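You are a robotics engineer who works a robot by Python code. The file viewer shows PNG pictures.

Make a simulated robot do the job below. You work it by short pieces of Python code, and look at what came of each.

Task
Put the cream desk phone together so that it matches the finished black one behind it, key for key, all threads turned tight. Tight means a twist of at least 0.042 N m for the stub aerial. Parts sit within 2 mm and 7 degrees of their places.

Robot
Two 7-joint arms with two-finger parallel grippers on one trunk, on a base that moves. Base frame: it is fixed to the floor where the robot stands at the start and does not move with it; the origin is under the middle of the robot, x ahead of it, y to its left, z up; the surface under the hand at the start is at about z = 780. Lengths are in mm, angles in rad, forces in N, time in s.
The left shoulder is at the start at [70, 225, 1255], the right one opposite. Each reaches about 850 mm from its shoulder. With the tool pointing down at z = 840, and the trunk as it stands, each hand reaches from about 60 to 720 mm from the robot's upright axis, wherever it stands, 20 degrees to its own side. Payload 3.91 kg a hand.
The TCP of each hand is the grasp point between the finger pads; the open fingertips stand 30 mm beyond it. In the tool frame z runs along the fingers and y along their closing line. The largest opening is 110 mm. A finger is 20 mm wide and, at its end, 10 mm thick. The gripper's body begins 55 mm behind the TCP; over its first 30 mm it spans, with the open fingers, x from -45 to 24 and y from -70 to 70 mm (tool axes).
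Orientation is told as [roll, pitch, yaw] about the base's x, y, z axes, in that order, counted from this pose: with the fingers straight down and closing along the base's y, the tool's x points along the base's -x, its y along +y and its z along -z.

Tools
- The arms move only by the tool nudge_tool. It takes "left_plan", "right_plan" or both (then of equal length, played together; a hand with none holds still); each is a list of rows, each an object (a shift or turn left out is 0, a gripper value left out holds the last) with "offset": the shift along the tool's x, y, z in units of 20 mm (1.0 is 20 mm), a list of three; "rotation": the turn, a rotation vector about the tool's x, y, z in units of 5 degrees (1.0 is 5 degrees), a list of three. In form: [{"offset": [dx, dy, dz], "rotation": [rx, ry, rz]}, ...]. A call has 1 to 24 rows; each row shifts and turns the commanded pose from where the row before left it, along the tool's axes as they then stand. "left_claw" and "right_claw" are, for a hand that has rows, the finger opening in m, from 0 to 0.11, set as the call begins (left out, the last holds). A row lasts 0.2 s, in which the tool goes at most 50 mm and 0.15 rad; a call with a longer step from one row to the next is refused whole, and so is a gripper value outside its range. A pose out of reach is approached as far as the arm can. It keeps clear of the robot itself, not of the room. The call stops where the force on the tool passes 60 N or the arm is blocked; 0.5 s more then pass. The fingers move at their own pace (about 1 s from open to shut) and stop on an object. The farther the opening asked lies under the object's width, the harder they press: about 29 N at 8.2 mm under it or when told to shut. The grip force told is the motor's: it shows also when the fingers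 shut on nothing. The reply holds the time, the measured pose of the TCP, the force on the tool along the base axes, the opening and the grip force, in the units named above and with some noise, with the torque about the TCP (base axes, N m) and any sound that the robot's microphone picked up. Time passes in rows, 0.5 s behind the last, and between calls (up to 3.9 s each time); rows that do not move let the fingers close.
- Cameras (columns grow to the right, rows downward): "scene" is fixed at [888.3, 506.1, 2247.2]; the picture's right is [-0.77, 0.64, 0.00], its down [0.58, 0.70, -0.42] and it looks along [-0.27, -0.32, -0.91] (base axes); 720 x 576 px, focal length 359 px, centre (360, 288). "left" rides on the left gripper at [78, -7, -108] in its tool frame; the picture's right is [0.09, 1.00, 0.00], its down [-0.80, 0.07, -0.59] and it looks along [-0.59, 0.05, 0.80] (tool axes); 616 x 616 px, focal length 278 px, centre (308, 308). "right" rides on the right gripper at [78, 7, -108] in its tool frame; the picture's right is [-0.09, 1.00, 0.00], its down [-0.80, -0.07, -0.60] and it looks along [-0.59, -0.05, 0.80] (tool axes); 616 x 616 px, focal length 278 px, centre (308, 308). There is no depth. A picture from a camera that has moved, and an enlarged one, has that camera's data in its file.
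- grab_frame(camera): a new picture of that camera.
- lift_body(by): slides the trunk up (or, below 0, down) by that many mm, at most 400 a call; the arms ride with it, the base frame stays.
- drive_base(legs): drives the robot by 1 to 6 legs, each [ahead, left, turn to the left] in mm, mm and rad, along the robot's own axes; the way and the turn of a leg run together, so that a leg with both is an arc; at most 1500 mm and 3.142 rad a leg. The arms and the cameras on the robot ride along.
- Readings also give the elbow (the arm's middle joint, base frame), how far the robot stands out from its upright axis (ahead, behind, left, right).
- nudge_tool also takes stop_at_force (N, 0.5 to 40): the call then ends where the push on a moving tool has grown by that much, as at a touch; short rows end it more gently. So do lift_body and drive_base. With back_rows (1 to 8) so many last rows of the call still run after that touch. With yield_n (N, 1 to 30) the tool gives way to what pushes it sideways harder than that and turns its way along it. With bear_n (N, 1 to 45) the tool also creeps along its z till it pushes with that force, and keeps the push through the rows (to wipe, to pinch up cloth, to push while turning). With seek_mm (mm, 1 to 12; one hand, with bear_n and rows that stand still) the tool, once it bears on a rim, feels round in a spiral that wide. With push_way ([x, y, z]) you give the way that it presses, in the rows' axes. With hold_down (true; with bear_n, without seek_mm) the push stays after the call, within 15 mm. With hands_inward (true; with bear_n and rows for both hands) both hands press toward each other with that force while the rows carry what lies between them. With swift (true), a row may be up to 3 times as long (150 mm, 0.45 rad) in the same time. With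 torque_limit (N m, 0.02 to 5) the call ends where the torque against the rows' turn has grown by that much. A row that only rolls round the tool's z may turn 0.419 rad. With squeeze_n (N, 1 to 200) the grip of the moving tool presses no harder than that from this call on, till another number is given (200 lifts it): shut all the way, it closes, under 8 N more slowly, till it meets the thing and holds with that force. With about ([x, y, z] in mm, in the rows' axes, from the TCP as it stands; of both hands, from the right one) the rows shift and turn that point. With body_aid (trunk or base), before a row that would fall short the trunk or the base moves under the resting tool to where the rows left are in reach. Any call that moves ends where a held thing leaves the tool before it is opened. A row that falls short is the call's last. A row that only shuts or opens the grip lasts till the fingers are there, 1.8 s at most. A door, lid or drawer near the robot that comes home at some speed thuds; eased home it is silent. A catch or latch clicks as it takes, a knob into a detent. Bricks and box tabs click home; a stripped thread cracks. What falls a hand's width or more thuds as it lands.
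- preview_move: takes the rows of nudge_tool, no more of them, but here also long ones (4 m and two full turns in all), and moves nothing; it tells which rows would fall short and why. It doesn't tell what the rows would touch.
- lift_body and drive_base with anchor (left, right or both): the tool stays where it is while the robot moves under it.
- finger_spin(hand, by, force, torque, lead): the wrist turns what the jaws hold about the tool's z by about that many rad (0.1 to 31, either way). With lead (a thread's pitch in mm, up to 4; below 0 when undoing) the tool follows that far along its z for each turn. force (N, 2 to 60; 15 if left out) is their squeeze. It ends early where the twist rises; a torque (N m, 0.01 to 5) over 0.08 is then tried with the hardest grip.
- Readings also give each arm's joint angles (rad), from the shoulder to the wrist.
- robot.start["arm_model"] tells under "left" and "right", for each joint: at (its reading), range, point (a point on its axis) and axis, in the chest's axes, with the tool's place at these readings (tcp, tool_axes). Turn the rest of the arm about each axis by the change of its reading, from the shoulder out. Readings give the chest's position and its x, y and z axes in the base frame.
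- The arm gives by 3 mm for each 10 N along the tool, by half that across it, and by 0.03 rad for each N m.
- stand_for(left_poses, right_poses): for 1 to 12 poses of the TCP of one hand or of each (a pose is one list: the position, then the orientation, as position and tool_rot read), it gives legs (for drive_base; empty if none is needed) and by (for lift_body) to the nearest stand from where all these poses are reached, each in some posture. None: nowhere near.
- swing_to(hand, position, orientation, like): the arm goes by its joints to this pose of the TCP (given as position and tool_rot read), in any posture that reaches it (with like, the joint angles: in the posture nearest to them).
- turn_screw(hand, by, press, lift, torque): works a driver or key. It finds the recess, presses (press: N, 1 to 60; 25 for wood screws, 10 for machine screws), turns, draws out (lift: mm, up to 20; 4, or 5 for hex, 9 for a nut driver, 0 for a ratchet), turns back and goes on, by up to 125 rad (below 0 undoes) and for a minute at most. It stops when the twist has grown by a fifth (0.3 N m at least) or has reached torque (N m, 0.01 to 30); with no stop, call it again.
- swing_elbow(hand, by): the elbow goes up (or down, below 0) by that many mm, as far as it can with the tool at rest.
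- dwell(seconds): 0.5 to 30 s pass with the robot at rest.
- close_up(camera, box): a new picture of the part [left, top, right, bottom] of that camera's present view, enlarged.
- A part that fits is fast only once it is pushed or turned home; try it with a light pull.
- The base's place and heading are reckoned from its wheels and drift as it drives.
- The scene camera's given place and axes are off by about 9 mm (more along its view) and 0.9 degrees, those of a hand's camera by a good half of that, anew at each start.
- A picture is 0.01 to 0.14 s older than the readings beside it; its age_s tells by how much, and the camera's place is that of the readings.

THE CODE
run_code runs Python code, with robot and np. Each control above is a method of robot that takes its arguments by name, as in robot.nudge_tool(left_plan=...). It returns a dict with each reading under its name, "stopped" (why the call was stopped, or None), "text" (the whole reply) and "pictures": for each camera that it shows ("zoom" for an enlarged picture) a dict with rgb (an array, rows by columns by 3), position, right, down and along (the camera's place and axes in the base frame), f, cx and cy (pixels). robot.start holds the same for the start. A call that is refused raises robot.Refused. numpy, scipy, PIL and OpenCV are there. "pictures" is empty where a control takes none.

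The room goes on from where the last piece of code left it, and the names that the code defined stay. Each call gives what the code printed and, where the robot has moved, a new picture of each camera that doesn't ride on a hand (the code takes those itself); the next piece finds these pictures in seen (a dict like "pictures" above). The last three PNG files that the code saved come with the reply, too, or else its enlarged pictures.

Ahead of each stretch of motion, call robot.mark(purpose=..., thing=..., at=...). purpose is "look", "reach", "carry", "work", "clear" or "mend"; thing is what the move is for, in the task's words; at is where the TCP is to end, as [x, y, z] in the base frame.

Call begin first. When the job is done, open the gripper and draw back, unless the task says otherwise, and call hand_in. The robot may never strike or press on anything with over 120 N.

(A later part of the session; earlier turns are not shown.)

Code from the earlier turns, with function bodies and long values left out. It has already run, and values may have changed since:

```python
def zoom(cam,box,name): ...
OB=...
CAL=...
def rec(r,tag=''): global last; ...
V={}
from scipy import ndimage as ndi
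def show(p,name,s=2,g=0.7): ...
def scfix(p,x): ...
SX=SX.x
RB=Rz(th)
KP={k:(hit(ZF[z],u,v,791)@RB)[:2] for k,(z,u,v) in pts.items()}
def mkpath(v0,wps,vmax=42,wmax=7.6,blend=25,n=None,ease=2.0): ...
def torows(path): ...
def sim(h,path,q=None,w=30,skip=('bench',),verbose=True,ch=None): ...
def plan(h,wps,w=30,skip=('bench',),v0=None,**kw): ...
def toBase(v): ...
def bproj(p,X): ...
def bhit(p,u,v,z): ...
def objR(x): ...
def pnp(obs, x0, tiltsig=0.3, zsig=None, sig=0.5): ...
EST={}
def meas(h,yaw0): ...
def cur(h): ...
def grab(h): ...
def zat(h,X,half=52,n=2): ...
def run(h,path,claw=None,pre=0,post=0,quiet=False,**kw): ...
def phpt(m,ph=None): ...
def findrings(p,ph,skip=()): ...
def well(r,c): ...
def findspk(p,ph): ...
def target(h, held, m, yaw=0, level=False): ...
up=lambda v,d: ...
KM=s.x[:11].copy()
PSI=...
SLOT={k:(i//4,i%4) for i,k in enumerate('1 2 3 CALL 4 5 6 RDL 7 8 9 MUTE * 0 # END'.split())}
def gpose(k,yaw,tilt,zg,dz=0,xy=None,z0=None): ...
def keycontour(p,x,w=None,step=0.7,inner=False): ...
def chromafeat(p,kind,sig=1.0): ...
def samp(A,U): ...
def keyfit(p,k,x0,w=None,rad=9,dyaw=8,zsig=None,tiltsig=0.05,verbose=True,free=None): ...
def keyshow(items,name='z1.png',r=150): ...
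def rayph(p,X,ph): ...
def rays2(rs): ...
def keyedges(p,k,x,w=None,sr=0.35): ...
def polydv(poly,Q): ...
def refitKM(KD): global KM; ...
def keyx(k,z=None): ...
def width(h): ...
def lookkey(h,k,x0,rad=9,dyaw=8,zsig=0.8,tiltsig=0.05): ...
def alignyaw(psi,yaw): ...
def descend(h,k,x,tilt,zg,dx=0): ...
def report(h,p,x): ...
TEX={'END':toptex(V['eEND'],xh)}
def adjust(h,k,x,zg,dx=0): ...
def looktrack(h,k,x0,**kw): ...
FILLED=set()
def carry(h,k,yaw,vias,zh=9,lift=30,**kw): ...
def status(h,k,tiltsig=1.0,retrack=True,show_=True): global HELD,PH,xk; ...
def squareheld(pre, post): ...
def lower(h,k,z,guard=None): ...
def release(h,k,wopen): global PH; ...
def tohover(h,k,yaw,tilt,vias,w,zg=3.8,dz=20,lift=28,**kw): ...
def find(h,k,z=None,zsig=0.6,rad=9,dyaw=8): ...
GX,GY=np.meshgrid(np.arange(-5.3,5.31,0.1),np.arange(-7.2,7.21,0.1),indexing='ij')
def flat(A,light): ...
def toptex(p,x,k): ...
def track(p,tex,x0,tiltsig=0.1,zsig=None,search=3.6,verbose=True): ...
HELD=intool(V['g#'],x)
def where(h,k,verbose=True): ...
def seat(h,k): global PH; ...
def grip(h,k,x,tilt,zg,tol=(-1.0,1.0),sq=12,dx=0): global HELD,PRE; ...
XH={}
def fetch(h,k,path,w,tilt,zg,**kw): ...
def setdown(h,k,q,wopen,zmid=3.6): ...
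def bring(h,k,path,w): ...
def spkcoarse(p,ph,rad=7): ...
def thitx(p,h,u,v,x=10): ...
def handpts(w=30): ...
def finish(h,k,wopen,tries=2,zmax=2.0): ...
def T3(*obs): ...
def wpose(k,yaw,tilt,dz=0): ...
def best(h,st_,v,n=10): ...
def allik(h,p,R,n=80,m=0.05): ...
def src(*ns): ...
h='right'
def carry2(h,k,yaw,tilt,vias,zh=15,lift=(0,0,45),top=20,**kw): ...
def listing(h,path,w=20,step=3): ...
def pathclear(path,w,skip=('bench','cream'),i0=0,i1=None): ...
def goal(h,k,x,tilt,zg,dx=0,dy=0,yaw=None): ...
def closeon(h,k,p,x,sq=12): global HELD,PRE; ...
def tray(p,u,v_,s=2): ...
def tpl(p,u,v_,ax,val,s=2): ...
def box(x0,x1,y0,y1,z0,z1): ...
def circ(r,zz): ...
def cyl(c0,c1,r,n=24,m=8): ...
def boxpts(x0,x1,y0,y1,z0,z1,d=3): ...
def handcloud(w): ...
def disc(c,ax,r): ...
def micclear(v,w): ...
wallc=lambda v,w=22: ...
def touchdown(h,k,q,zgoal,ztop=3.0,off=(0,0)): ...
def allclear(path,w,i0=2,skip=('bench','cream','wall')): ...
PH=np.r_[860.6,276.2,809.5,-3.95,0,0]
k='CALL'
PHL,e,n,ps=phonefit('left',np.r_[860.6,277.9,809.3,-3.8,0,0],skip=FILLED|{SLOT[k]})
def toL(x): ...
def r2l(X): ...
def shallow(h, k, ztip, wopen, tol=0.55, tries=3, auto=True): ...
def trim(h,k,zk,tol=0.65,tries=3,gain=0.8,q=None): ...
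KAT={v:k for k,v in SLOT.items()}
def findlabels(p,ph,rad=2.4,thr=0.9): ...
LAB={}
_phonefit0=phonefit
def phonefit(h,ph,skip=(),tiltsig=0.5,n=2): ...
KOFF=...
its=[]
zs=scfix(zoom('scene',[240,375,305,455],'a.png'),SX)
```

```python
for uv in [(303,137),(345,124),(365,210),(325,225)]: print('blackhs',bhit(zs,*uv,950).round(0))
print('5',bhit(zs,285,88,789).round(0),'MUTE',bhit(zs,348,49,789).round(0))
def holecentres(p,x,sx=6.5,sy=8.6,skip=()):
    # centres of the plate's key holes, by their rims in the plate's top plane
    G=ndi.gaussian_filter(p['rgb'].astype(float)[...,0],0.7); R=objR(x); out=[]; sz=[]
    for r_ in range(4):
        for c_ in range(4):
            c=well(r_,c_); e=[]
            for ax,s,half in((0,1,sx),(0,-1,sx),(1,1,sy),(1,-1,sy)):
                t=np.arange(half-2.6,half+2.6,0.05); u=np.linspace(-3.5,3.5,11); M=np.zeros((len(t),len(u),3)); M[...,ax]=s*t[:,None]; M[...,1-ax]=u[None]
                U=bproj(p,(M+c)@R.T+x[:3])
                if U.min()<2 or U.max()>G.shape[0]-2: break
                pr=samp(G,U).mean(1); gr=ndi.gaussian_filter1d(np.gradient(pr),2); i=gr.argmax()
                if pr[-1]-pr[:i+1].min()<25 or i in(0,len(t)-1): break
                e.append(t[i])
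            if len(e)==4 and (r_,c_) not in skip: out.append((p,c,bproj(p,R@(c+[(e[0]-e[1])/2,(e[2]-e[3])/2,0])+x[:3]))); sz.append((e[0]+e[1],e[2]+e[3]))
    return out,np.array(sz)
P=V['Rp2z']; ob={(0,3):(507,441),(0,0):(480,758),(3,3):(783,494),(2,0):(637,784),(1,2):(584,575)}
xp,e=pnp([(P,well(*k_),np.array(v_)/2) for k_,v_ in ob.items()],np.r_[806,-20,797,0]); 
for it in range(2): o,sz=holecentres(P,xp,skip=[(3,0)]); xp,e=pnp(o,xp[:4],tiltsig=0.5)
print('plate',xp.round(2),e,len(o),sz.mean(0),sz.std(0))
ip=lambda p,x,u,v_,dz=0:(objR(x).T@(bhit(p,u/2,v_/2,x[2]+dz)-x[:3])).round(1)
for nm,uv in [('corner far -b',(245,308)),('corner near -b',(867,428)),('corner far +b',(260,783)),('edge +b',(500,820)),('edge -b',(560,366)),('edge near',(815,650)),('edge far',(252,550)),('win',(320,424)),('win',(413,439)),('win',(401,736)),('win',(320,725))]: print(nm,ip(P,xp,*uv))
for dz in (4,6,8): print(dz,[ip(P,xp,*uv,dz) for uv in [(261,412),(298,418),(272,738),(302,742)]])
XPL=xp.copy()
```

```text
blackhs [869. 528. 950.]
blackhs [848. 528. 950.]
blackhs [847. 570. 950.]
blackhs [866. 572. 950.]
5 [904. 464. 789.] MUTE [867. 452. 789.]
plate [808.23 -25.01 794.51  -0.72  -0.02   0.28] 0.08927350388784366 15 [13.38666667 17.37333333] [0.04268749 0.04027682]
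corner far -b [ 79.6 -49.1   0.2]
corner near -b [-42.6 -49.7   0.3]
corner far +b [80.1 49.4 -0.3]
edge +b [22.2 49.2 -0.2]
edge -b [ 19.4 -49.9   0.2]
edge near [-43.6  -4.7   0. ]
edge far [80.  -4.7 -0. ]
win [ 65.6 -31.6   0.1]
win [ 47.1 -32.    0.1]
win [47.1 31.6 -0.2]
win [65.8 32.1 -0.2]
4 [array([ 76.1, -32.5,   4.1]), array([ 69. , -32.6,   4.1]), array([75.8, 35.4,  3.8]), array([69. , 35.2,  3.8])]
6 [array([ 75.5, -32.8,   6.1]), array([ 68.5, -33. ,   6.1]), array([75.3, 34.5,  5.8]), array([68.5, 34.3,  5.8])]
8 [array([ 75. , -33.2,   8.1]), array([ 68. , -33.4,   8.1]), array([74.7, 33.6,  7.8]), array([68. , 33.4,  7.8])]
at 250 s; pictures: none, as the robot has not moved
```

```python
OB['blackhs']=(850,879,521,572,952); OB['blackph']=(812,980,515,696,815); OB['driver']=(705,725,471,491,900); OB['plate']=(762,890,-76,26,804)
def run2(pl,pr,cl=None,cr=None,**kw):
    a=dict(left_plan=torows(pl),right_plan=torows(pr))
    if cl is not None: a['left_claw']=cl/1000
    if cr is not None: a['right_claw']=cr/1000
    r=rec(robot.nudge_tool(**a,**kw),'both')
    for hh,path in(('left',pl),('right',pr)):
        m=meas(hh,path[-1][3]); d=m-path[-1]; EST[hh]=m if r['stopped'] or np.linalg.norm(d[:3])>5 else path[-1]+0.6*d
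        print(f"  [{hh}] t={r['t']} stop={r['stopped']} est={EST[hh].round(1)} dev={d.round(1)} w={r[hh+'_width']} F={r[hh+'_force']} q={np.round(r[hh+'_joint angles'],2)}")
    return r
EST['left']=meas('left',1.6); print(EST['left'].round(1))
k='5'; g=gpose(k,16.7,0,5.8); hv=up(g,22); vr=cur('right'); vl=cur('left')
pr=mkpath(vr,[vr+[0,0,28,0,0,0],[850,150,895,235,0],[823,-25,890,179.3,0]],wmax=8,n=14)
pl=mkpath(vl,[[800,470,1000,8,0],[895,452,910,15,0],up(hv,22),hv],n=14)
sim('right',pr,w=110,skip=('bench','cream')); sim('left',pl,w=24); print(allclear(pr,110),allclear(pl,24))
print(robot.preview_move(left_plan=torows(pl),right_plan=torows(pr))['text'])
```

```text
[ 685.9  540.4 1029.6    1.5   -0.1   -0. ]
right: rows 14, ikfail [], arm (26.0, 'wall', 16)@0, hand (30.5, 'wall', 67)@0, self 146, end q [ 1.29  1.28 -1.95  2.16 -1.05 -0.41 -0.42] elbow [ 780. -278. 1286.]
left: rows 14, ikfail [], arm (15.3, 'wall', 13)@14, hand (8.6, 'blackhs', 39)@14, self 159, end q [ 1.39  0.29 -2.1   1.08 -0.98  0.1   2.38] elbow [ 682.  539. 1258.]
('obj', (54.7, 'blockB'), 'wall', np.float64(32.2), 'mic', None) ('obj', (8.6, 'blackhs'), 'wall', np.float64(29.7), 'mic', None)
every row is in reach
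at 250 s; pictures: scene
```

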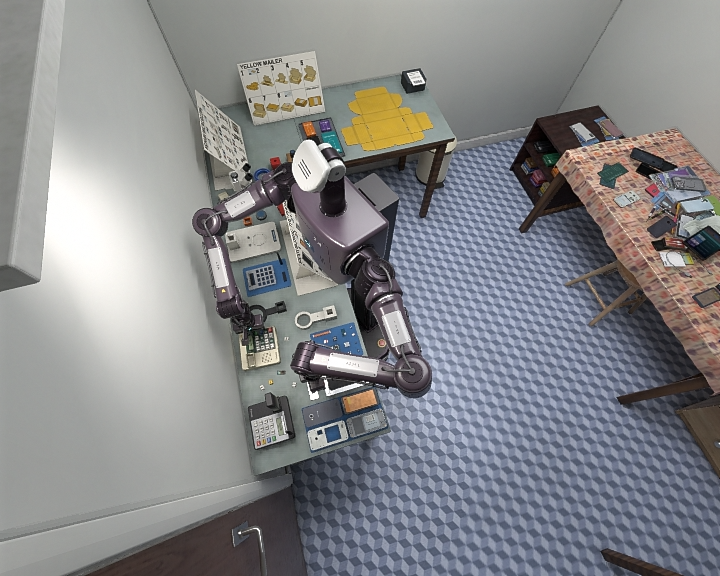

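```python
robot.mark(purpose='reach',thing='5 key',at=toBase(g))
r=run2(pl,pr,cl=25); h='left'
p,x=find(h,k); keyshow([(p,x)],r=250); V['L5']=grab(h); show(V['L5'],'a.png'); V['Rp5']=grab('right'); show(V['Rp5'],'b.png')
```

```text
[left] t=253.7 stop=None est=[910.7 459.5 838.1  16.6  -0.   -0. ] dev=[ 1.6 -0.6  0.9 -0.2 -0.  -0.1] w=25.1 F=[-0.8, -1.0, -0.3] q=[ 1.37  0.31 -2.06  1.09 -1.    0.07  2.36]
  [right] t=253.7 stop=None est=[823.5 -25.3 890.6 179.2  -0.    0.1] dev=[ 0.9 -0.4  1.  -0.1 -0.   0.1] w=17.2 F=[0.2, 0.2, 1.2] q=[ 1.27  1.28 -1.94  2.17 -1.05 -0.43 -0.41]
  key 5: [909.58 458.92 780.16  16.19  -0.     0.01] n=141/141 med=0.029mm
  free-depth [909.57 458.92 780.18  16.19]
at 254 s; pictures: scene, z1.png, a.png, b.png
```

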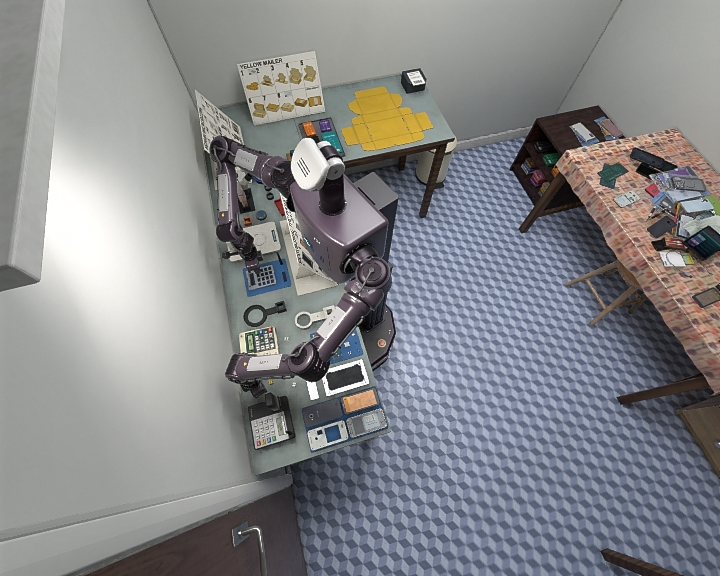

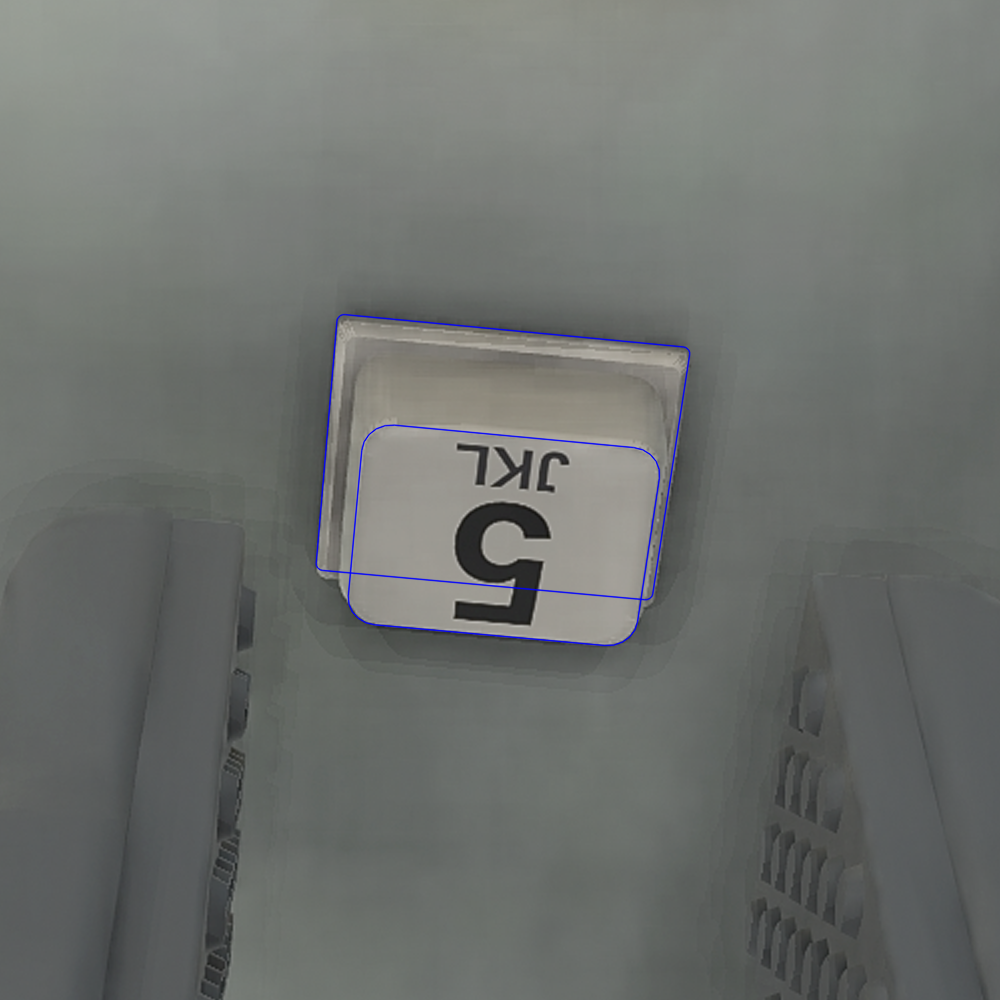

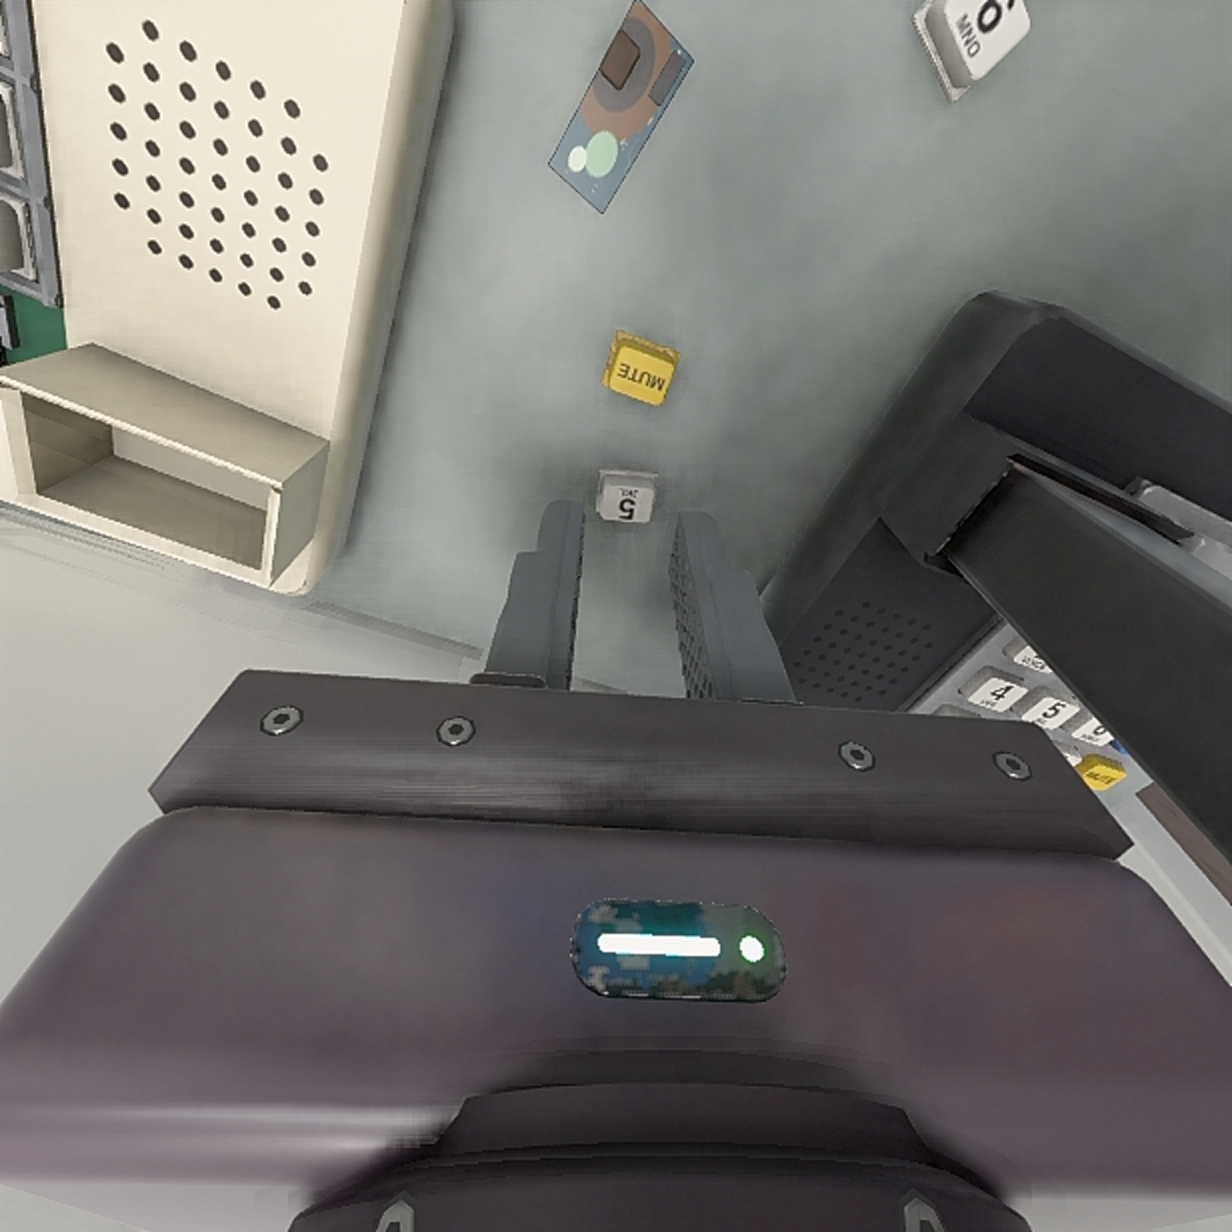

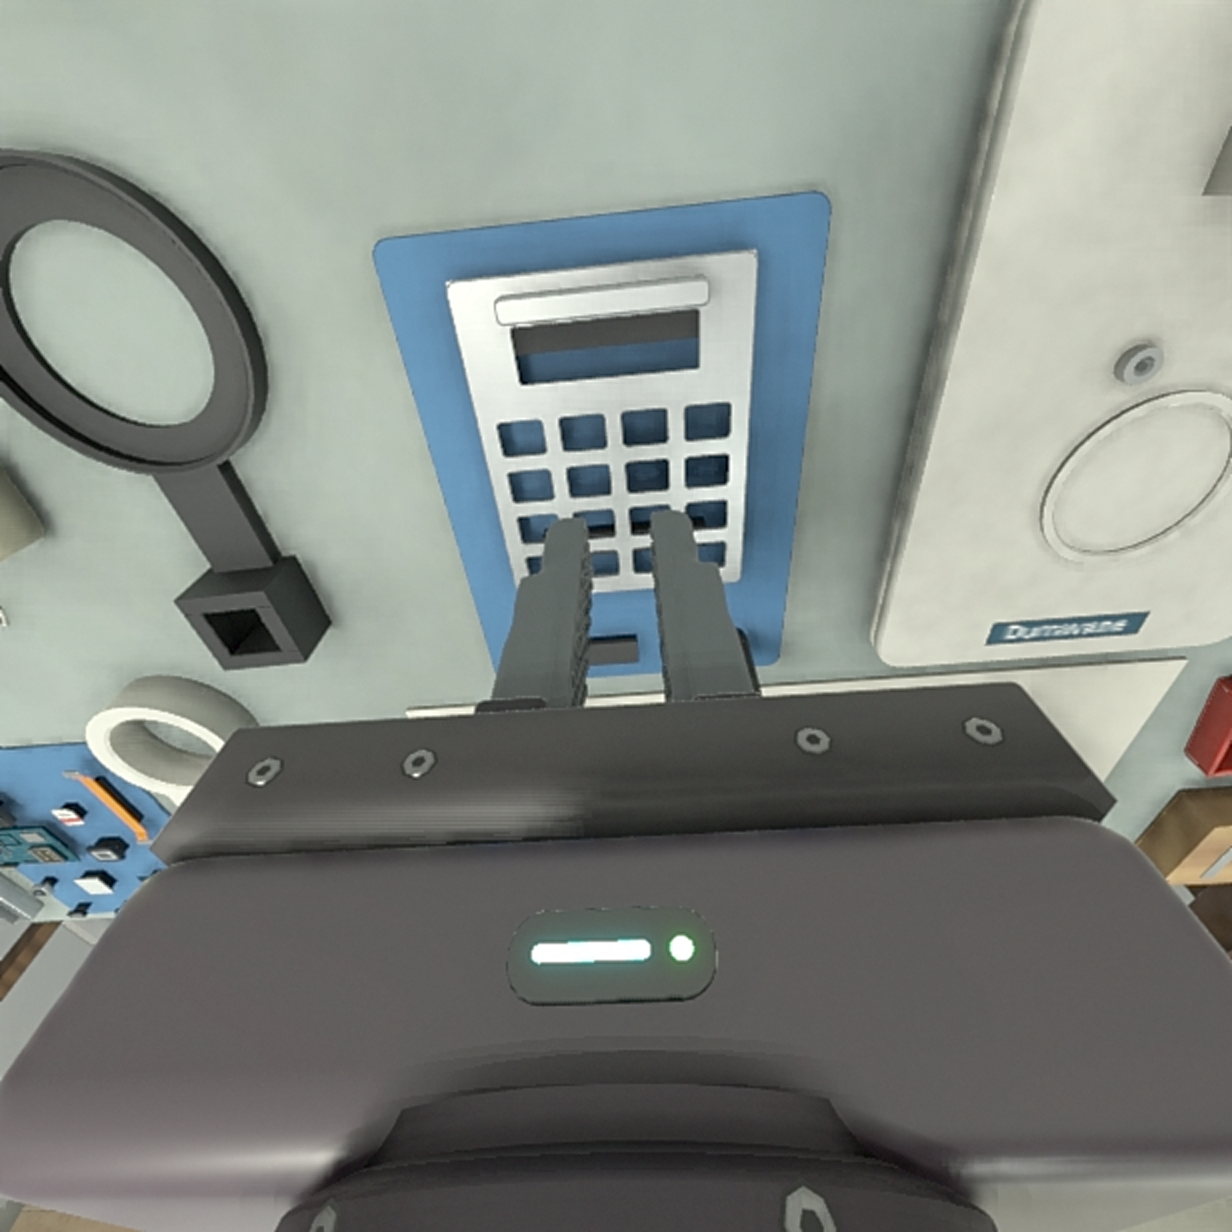

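```python
pm=zat(h,np.r_[KP['MUTE'],785],52,3); xm=keyfit(pm,'MUTE',keyx('MUTE',x[2]),rad=4,dyaw=4,zsig=0.003); TEXM=toptex(pm,xm,'MUTE'); keyfit(pm,'MUTE',xm,rad=0); KP['MUTE']=xm[:2].copy(); PSI['MUTE']=xm[3]
V['L5c']=zat(h,phpt([60,78,20],PHL),130,2)
TEX[k]=toptex(p,x,k); XH[k]=x
ok=grip(h,k,x,0,5.7,tol=(-0.8,0.7)); PH=np.r_[860.9,277.3,809.0,-3.8,0,0]
if ok:
    path,w=carry2(h,k,-4,0,[[885,400,892,8,0]],zh=14.5,lift=(0,-3,50),top=22); c=allclear(path,17,2); print(c)
    if c[1][0]>8: q=bring(h,k,path,w)
```

```text
key MUTE: [873.56 448.15 780.16   2.96   0.    -0.  ] n=77/100 med=0.022mm
  key MUTE: [874.07 448.36 776.88   2.97   1.26  -0.01] n=128/129 med=0.037mm
  clear (9.2, 'blackhs', 39)
  [left] t=254.8 stop=None est=[909.7 459.1 815.7  16.2   0.    0. ] dev=[ 0.5  1.3 -0.8  0.3  0.   0. ] w=25.1 grip=0.0 F=[0.0, -0.7, 0.5] q=[ 1.32  0.28 -2.07  1.02 -0.96  0.07  2.33] elbow=[ 680.  533. 1244.] {"left joints allow a turn about the tool's z of": [5.585, -3.491]}
  track: [910.23 457.69 779.47  15.83  -0.01   0.  ] ncc=0.998
  tips off key: along -0.15 across 1.52; low corner 6.27 above key foot; yaw err 0.4
  [left] t=256.0 stop=None est=[909.7 459.3 815.7  16.3   0.    0. ] dev=[ 0.4  1.  -0.3  0.2  0.1  0. ] w=15.9 grip=11.1 F=[-0.2, 0.1, 0.17] q=[ 1.32  0.28 -2.06  1.02 -0.96  0.07  2.33] elbow=[ 680.  533. 1244.] {"left joints allow a turn about the tool's z of": [5.585, -3.491]}
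  track: [910.01 459.19 779.47  16.32  -0.04   0.01] ncc=0.998
  pre [-0.15 -1.52 36.27] held [-0.25 -0.14 36.23]
left: rows 9, ikfail [], arm (15.0, 'wall', 13)@0, hand (8.9, 'blackhs', 39)@0, self 141, end q [ 1.39  0.08 -2.03  1.32 -1.07 -0.06  2.41] elbow [ 712.  482. 1262.]
  preview: every row is in reach
('obj', (10.7, 'blackhs'), 'wall', np.float64(29.9), 'mic', None)
  [left] t=258.2 stop=None est=[869.3 288.4 859.1  -4.    0.1   0.1] dev=[-2.7  0.2 -1.  -0.2  0.2  0.1] w=15.9 grip=11.6 F=[0.0, -1.2, 0.8] q=[ 1.38  0.1  -2.01  1.34 -1.08 -0.09  2.41] elbow=[ 710.  489. 1261.] {"left joints allow a turn about the tool's z of": [5.76, -0.873]}
  phone [861.2 275.  810.1  -3.7  -0.3   0.2] e=0.41 n=(12, 45) | key-well [-2.05  2.31 12.86 -0.23  0.19 -0.16] ncc=1.00 held [-0.15 -0.16 36.06] low tip 18.88
at 258 s; pictures: scene, z1.png
```

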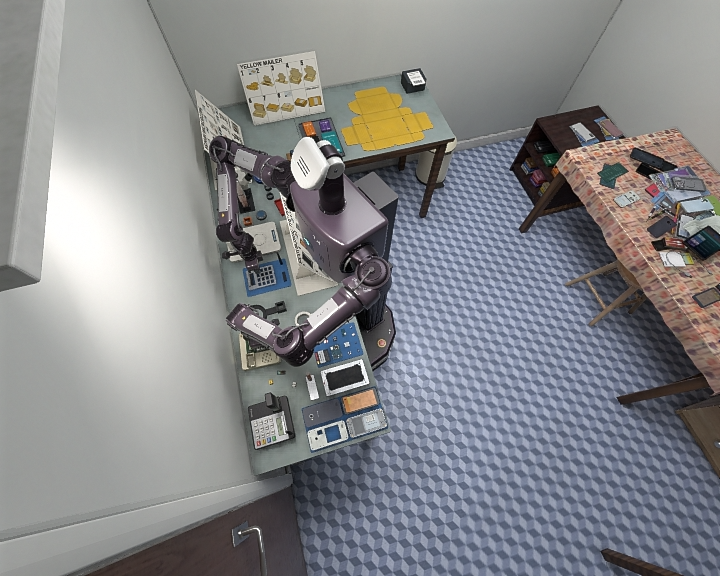

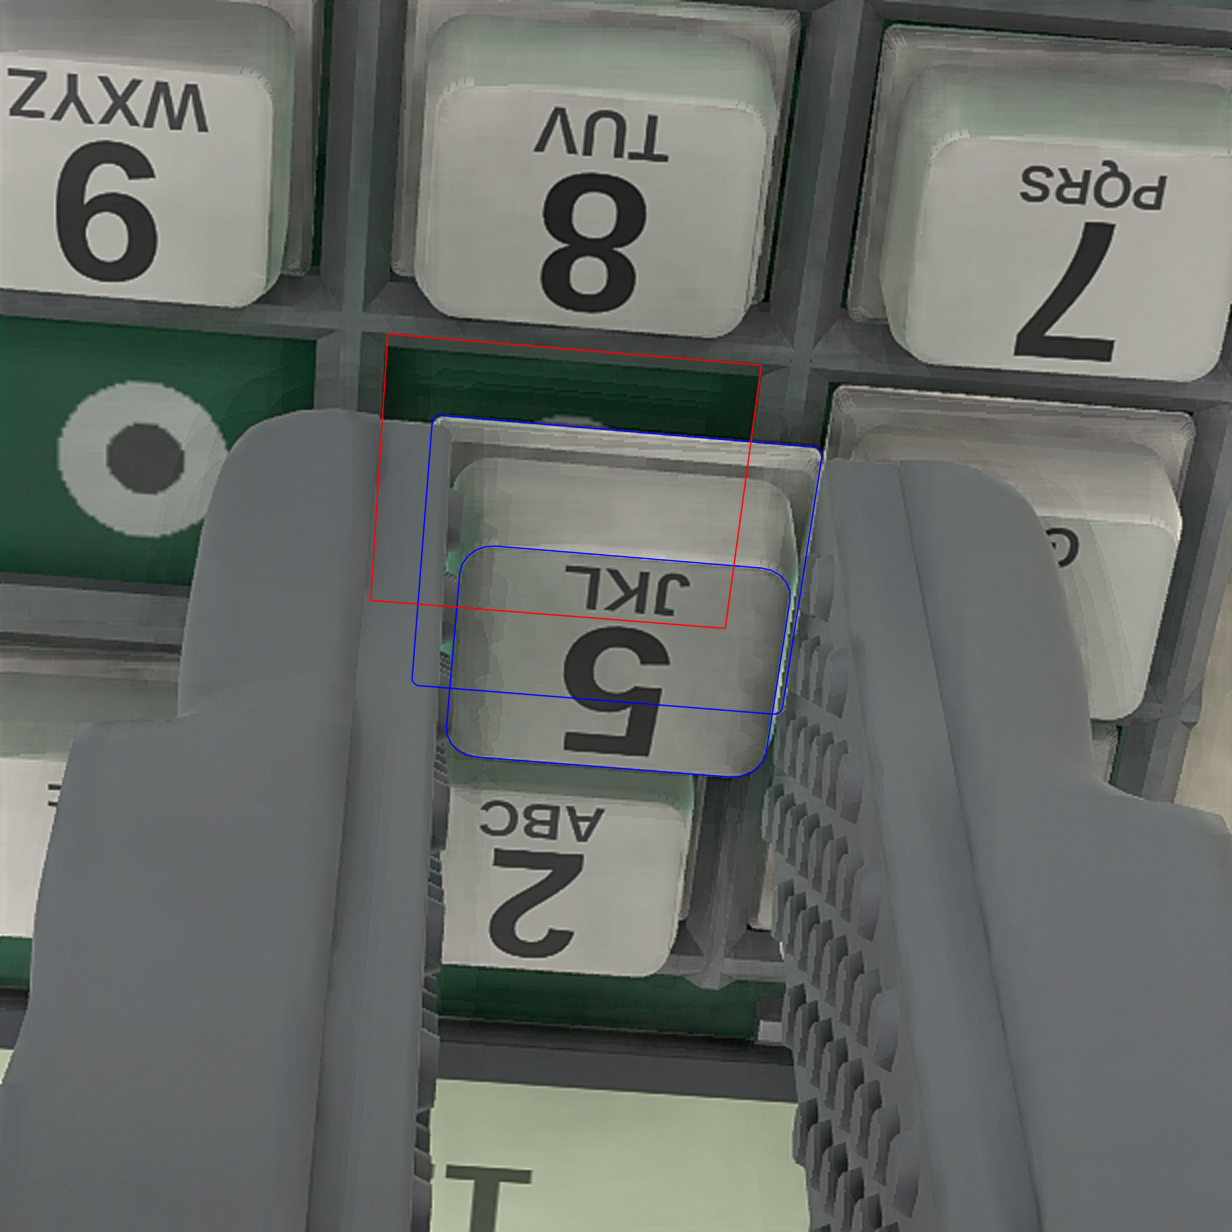

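```python
def slipin(h,k,wopen,ztip=11.3,tol=0.75):
    v=cur(h); zk=ztip-(HELD[0][2]-30); w=target(h,HELD,well(*SLOT[k])+[0,0,zk+0.4])
    if abs(w[3]-v[3])<0.6: w[3]=v[3]
    print('  lower',(w-v)[:4].round(2)); r=run(h,mkpath(v,[np.r_[w[:2],w[2]+0.55*(v[2]-w[2]),w[3:]],w],vmax=5,blend=2),post=2,quiet=True)
    q=status(h,k,retrack=False); F=r[h+'_mean force']; print('   F',F)
    ok=np.abs(q[:2]).max()<tol and F[2]<1.2 and q[2]<max(zk+1.0,6.0)
    if not ok: ok=trim(h,k,zk+0.1,tol=tol,tries=3)
    if ok: release(h,k,wopen)
    return ok
print(slipin(h,k,20.5))
```

```text
lower [ 1.94 -2.41 -7.22  0.  ]
  phone [860.8 276.4 809.   -3.8  -0.3   0.2] e=0.39 n=(11, 45) | key-well [ 0.47 -1.38  7.01 -0.2   0.15 -0.12] ncc=0.00 held [-0.15 -0.16 36.06] low tip 13.04
   F [0.24, 0.14, 0.06]
  trim [-0.3   1.13 -1.34]
  phone [860.6 276.4 809.7  -3.8  -0.2   0.2] e=0.41 n=(11, 45) | key-well [ 0.27 -0.36  5.05 -0.18  0.11 -0.09] ncc=0.00 held [-0.15 -0.16 36.06] low tip 11.08
   F [-0.39, 0.5, -0.73]
  [left] t=261.6 stop=None est=[870.8 286.8 850.8  -4.    0.    0.1] dev=[-0.2 -1.1  0.  -0.  -0.4  0.2] w=25.7 grip=0.0 F=[0.1, 0.13, -0.08] q=[ 1.38  0.07 -2.04  1.31 -1.06 -0.07  2.42] elbow=[ 711.  478. 1261.] {"left joints allow a turn about the tool's z of": [5.76, -0.873]}
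  5: [-0.13  0.01  0.65  0.24] ncc=0.998 per mm down [0.53 0.08]; at z=0: [0.22 0.06]
True
at 262 s; pictures: scene, z1.png
```

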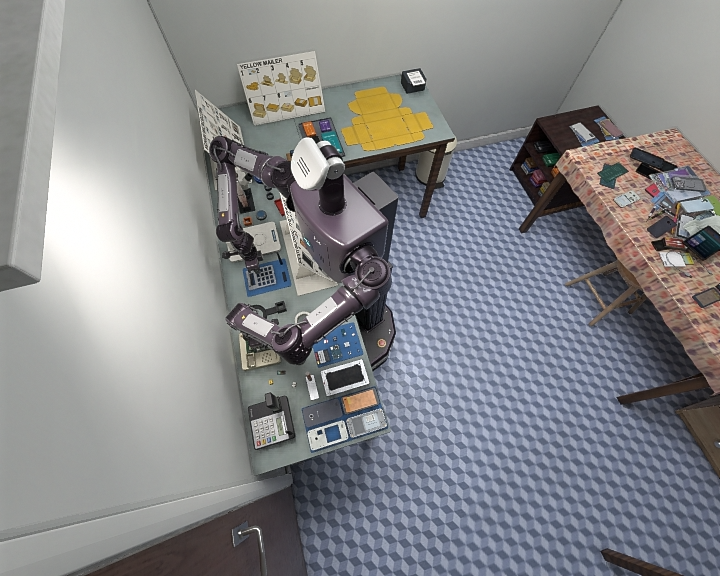

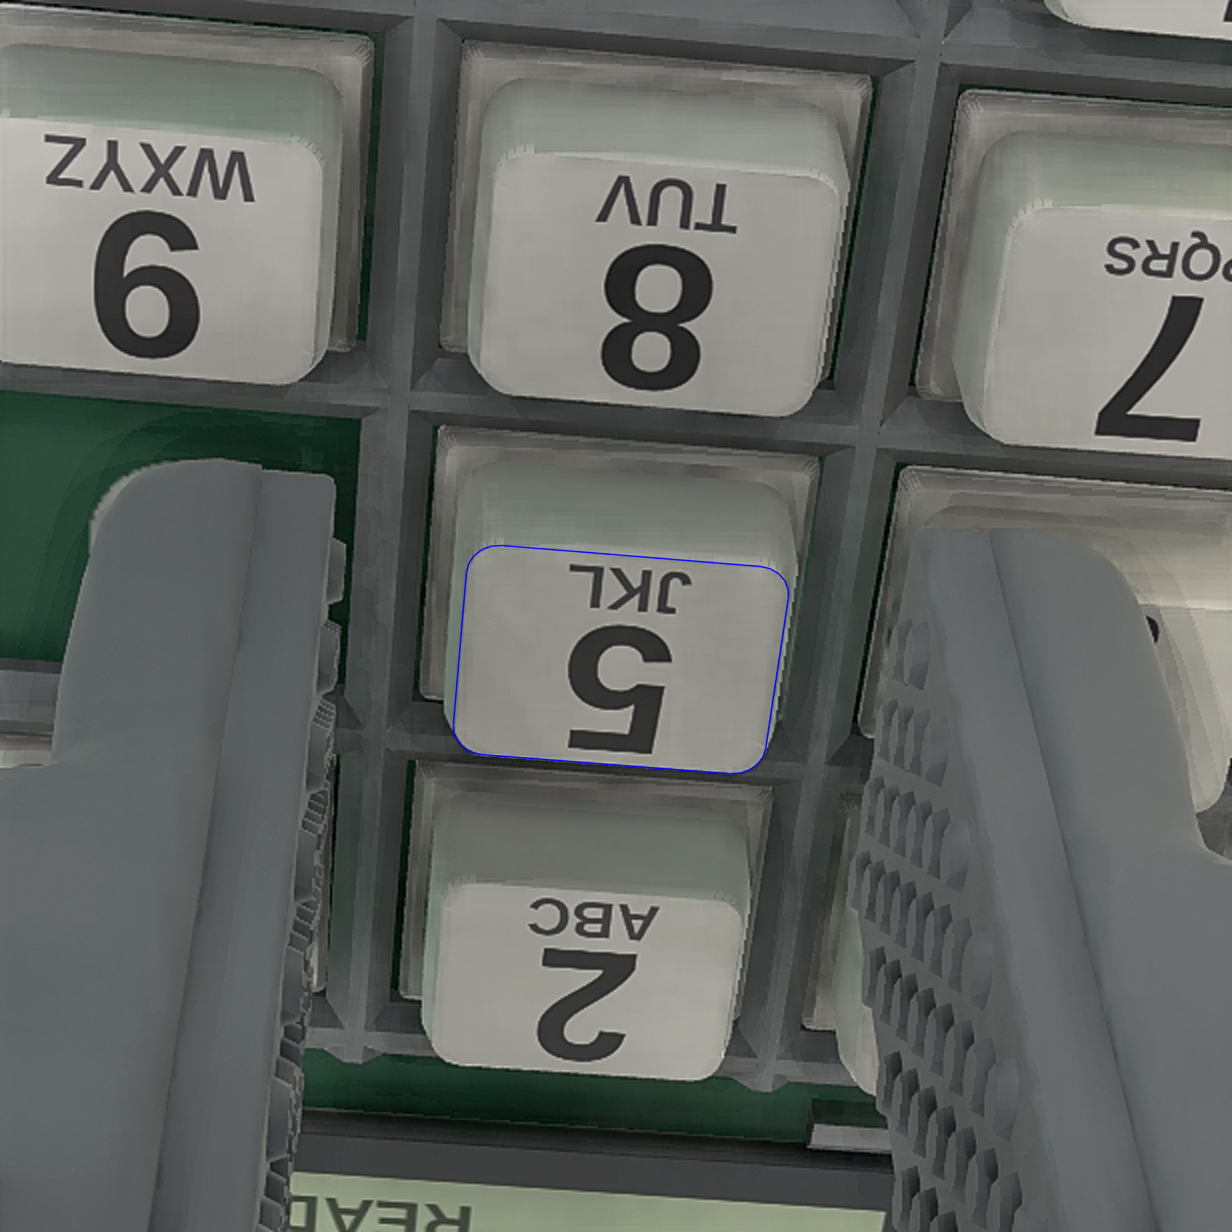

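```python
KOFF['5']=np.array([-.1,0,0])
k='MUTE'; v=cur(h); g=gpose(k,3,0,5.7); hv=up(g,22)
path=plan(h,[up(v,18),[872,400,872,1,0],up(hv,18),hv],w=26,blend=14); c=allclear(path,26,2); print(c)
robot.mark(purpose='reach',thing='MUTE key',at=toBase(g))
if c[1][0]>8:
    r=run(h,path); p,x=find(h,k); xl,n=track(p,TEXM,x,tiltsig=0.02); keyshow([(p,x),(p,xl)],r=200)
    p5=zat(h,np.r_[KP['6'],785],52,3); x6=keyfit(p5,'6',keyx('6'),rad=5,dyaw=4,zsig=None)
```

```text
left: rows 7, ikfail [], arm (48.4, 'blackhs', 14)@7, hand (10.8, 'cream', 65)@0, self 139, end q [ 1.4   0.38 -2.11  1.28 -0.95  0.01  2.22] elbow [ 668.  559. 1268.]
  preview: every row is in reach
('obj', (13.9, 'blackhs'), 'wall', np.float64(66.0), 'mic', None)
  [left] t=263.6 stop=None est=[872.6 447.6 836.5   2.9  -0.2  -0.1] dev=[-1.6 -1.  -1.7 -0.2 -0.3 -0.1] w=20.3 grip=0.1 F=[0.8, -0.1, 0.1] q=[ 1.42  0.39 -2.12  1.31 -0.95  0.01  2.23] elbow=[ 665.  562. 1268.] {"left joints allow a turn about the tool's z of": [5.411, -1.047]}
  key MUTE: [874.28 448.22 778.56   3.27   0.01   0.  ] n=130/141 med=0.034mm
  free-depth [874.39 448.25 778.33   3.38]
  track: [873.26 448.11 780.69   2.9    0.01   0.  ] ncc=0.997
  key 6: [786.21 485.   779.58 156.18  -0.    -0.03] n=105/105 med=0.016mm
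at 264 s; pictures: scene, z1.png
```

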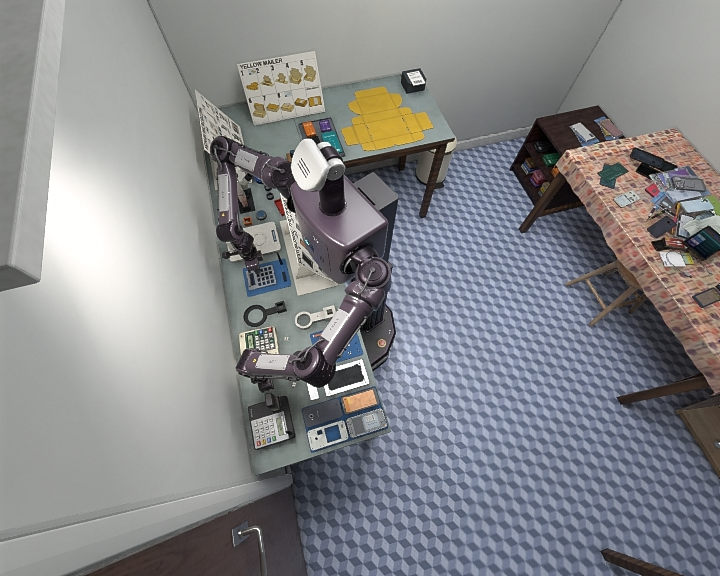

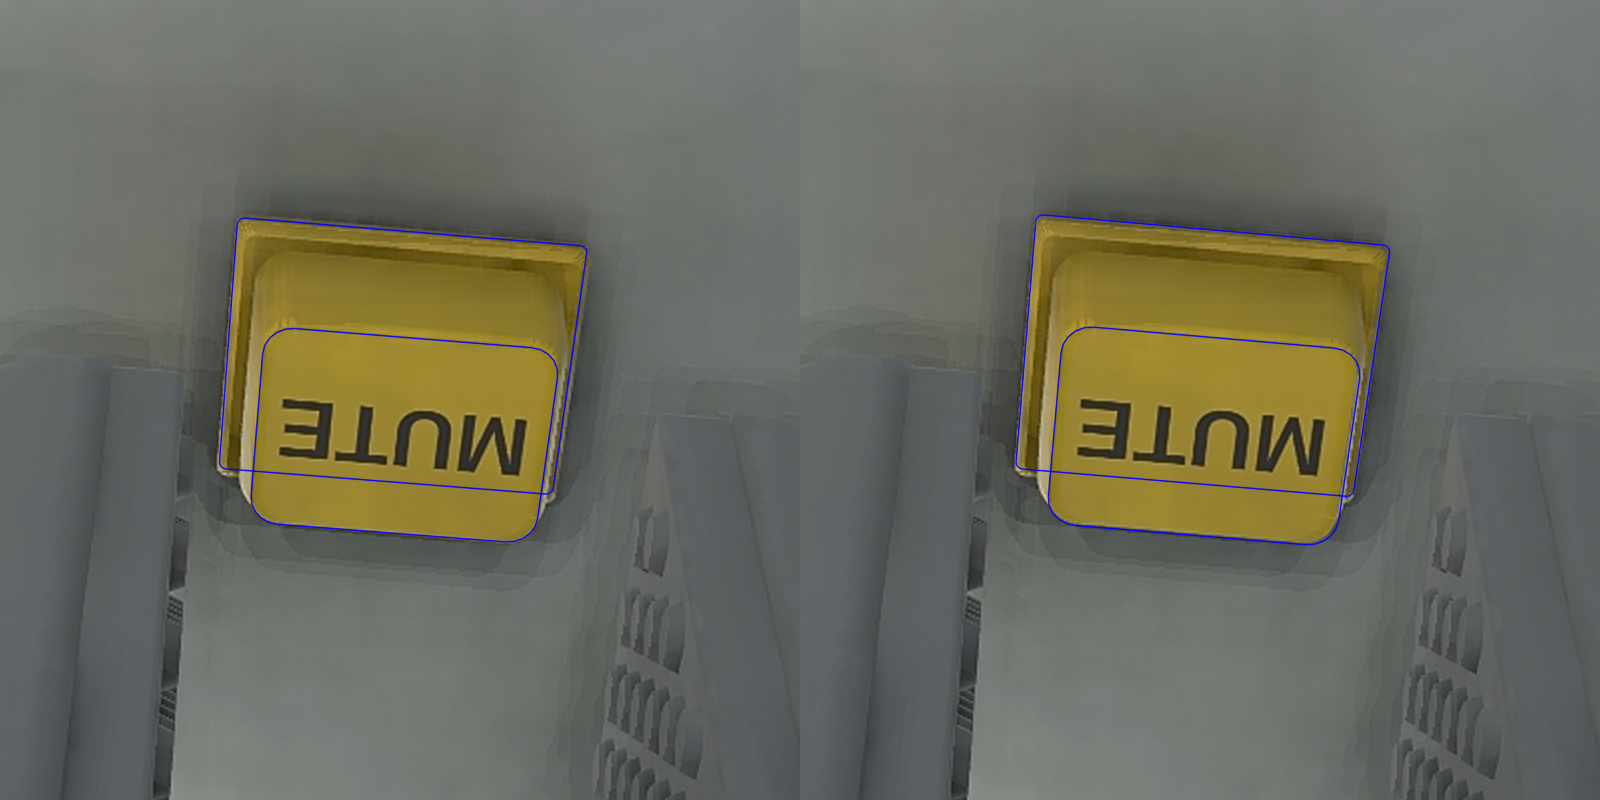

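```python
def grip2(h,k,x,zg,w,tol=(-0.8,0.8)):
    v=cur(h); g=goal(h,k,x,0,zg); mid=g.copy(); mid[2]=g[2]+10
    r=run(h,mkpath(v,[mid,g],vmax=7,wmax=4,blend=4),claw=w)
    if r['stopped']: return False
    for it in range(3):
        p,x=looktrack(h,k,x); d,lz=report(h,p,x)
        if tol[0]<=lz-zg<=tol[1] and abs(d[0])<2.2 and abs(d[1])<2.2: break
        if it==2: print('not closing'); return False
        adjust(h,k,x,zg)
    closeon(h,k,p,x); return True
camp=p['position']@RB; x=xl.copy(); x[:3]=camp+(xl[:3]-camp)*(780.4-camp[2])/(xl[2]-camp[2]); KP['6']=x6[:2].copy(); PSI['6']=x6[3]
TEX[k]=toptex(p,x,k); XH[k]=x; V['h'+k]=p
ok=grip2(h,k,x,5.5,25); PH=np.r_[860.8,276.3,809.5,-3.8,0,0]
if ok:
    path,w=carry2(h,k,-4,0,[[868,390,880,1,0]],zh=14.5,lift=(0,-3,50),top=18); c=allclear(path,17,2); print(c)
    if c[1][0]>8: q=bring(h,k,path,w)
```

```text
[left] t=264.9 stop=None est=[873.6 448.2 816.1   2.9   0.    0. ] dev=[ 1.2  0.3  1.  -0.   0.2  0.2] w=24.5 grip=0.1 F=[0.0, -0.3, -0.8] q=[ 1.37  0.36 -2.12  1.25 -0.92 -0.    2.21] elbow=[ 666.  555. 1255.] {"left joints allow a turn about the tool's z of": [5.411, -3.84]}
  track: [872.69 447.92 779.22   2.98   0.02   0.01] ncc=0.997
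  tips off key: along 0.90 across 0.23; low corner 6.83 above key foot; yaw err -0.1
  adjust [-0.89 -0.26 -1.33]
  [left] t=265.6 stop=None est=[872.9 448.  814.7   2.9   0.1   0. ] dev=[ 1.2  0.9 -0.2  0.   0.2  0.1] w=24.5 grip=0.1 F=[0.5, -0.1, 0.0] q=[ 1.37  0.36 -2.12  1.24 -0.92  0.    2.21] elbow=[ 667.  557. 1256.] {"left joints allow a turn about the tool's z of": [5.411, -3.84]}
  track: [873.   447.67 779.57   2.96   0.03   0.02] ncc=0.998
  tips off key: along -0.10 across 0.41; low corner 5.11 above key foot; yaw err -0.1
  [left] t=266.7 stop=None est=[873.1 448.1 814.6   2.9   0.    0.1] dev=[ 1.4  0.1 -0.4  0.  -0.   0.2] w=16.1 grip=10.0 F=[-0.17, 0.12, 0.36] q=[ 1.37  0.36 -2.12  1.24 -0.92  0.    2.21] elbow=[ 667.  557. 1256.] {"left joints allow a turn about the tool's z of": [5.411, -3.84]}
  track: [873.03 448.14 779.7    3.07   0.02   0.07] ncc=0.987
  pre [-0.1  -0.42 35.12] held [ 0.06  0.03 34.93]
left: rows 9, ikfail [], arm (33.0, 'blackhs', 14)@0, hand (14.0, 'blackhs', 39)@0, self 134, end q [ 1.38  0.01 -2.01  1.37 -1.1  -0.11  2.53] elbow [ 719.  460. 1255.]
  preview: every row is in reach
('obj', (16.7, 'blackhs'), 'wall', np.float64(66.7), 'mic', None)
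  [left] t=269.0 stop=None est=[850.  242.6 859.5  -3.9   0.2   0. ] dev=[ 1.6 -0.1  0.9  0.1  0.3  0.1] w=16.1 grip=9.6 F=[0.0, -0.5, 0.8] q=[ 1.37  0.02 -2.01  1.38 -1.1  -0.12  2.53] elbow=[ 717.  464. 1255.] {"left joints allow a turn about the tool's z of": [5.934, -0.698]}
  phone [860.6 275.4 808.9  -3.8  -0.2   0.4] e=0.31 n=(11, 45) | key-well [ 0.92  0.98 16.48  0.05  0.07 -0.39] ncc=0.99 held [ 0.4  -0.03 34.35] low tip 20.83
at 269 s; pictures: scene, z1.png
```

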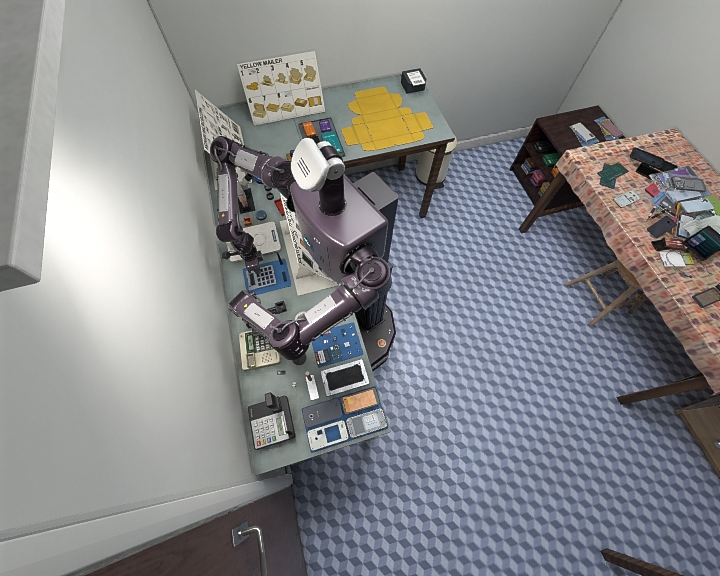

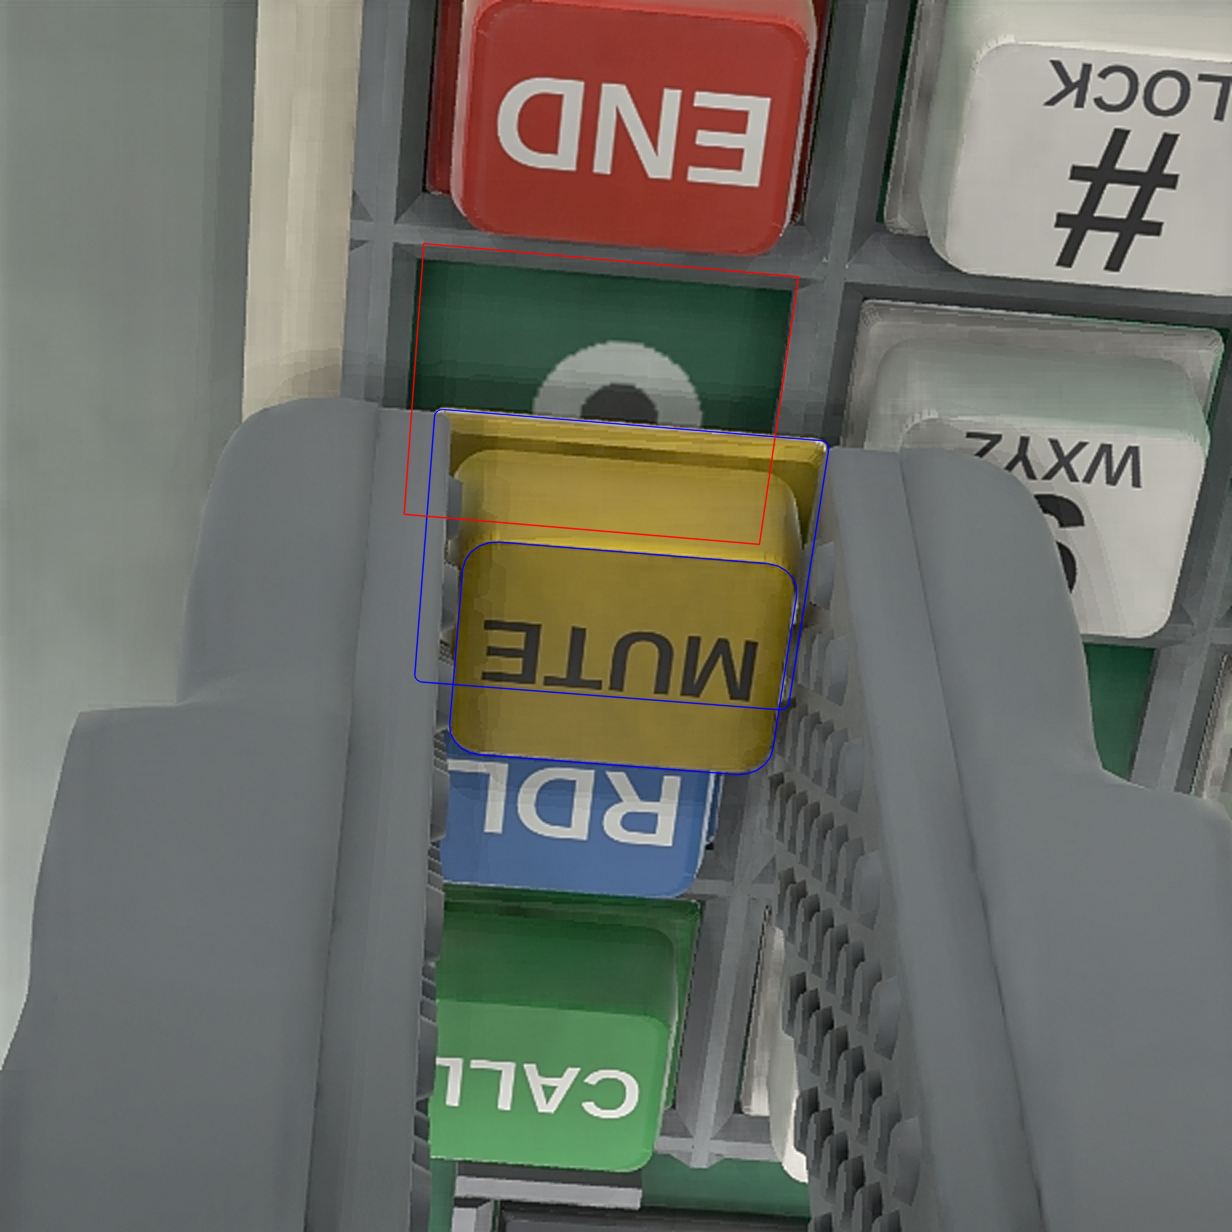

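```python
cc=CAL[h]['c']; HELD=(cc+(HELD[0]-cc)*(34.75-cc[2])/(HELD[0][2]-cc[2]),HELD[1])
print(slipin(h,k,23,ztip=10.9,tol=0.65))
```

```text
lower [-1.17 -0.86 -9.54  0.  ]
  phone [860.8 275.2 808.7  -3.8  -0.2   0.4] e=0.32 n=(11, 45) | key-well [-0.34  0.19  6.72  0.06  0.06 -0.36] ncc=0.00 held [ 0.19  0.01 34.75] low tip 11.46
   F [-0.02, 0.22, -0.42]
  [left] t=271.5 stop=None est=[848.9 241.7 849.8  -3.9   0.2   0.1] dev=[ 0.4  0.2 -0.8  0.1 -0.2  0.2] w=26.2 grip=0.1 F=[-0.28, -0.08, -0.13] q=[ 1.35  0.01 -2.02  1.36 -1.09 -0.13  2.52] elbow=[ 715.  461. 1250.] {"left joints allow a turn about the tool's z of": [5.934, -0.873]}
  MUTE: [ 0.14 -0.04  1.07  0.14] ncc=0.997 per mm down [0.55 0.07]; at z=0: [0.73 0.03]
True
at 272 s; pictures: scene, z1.png
```

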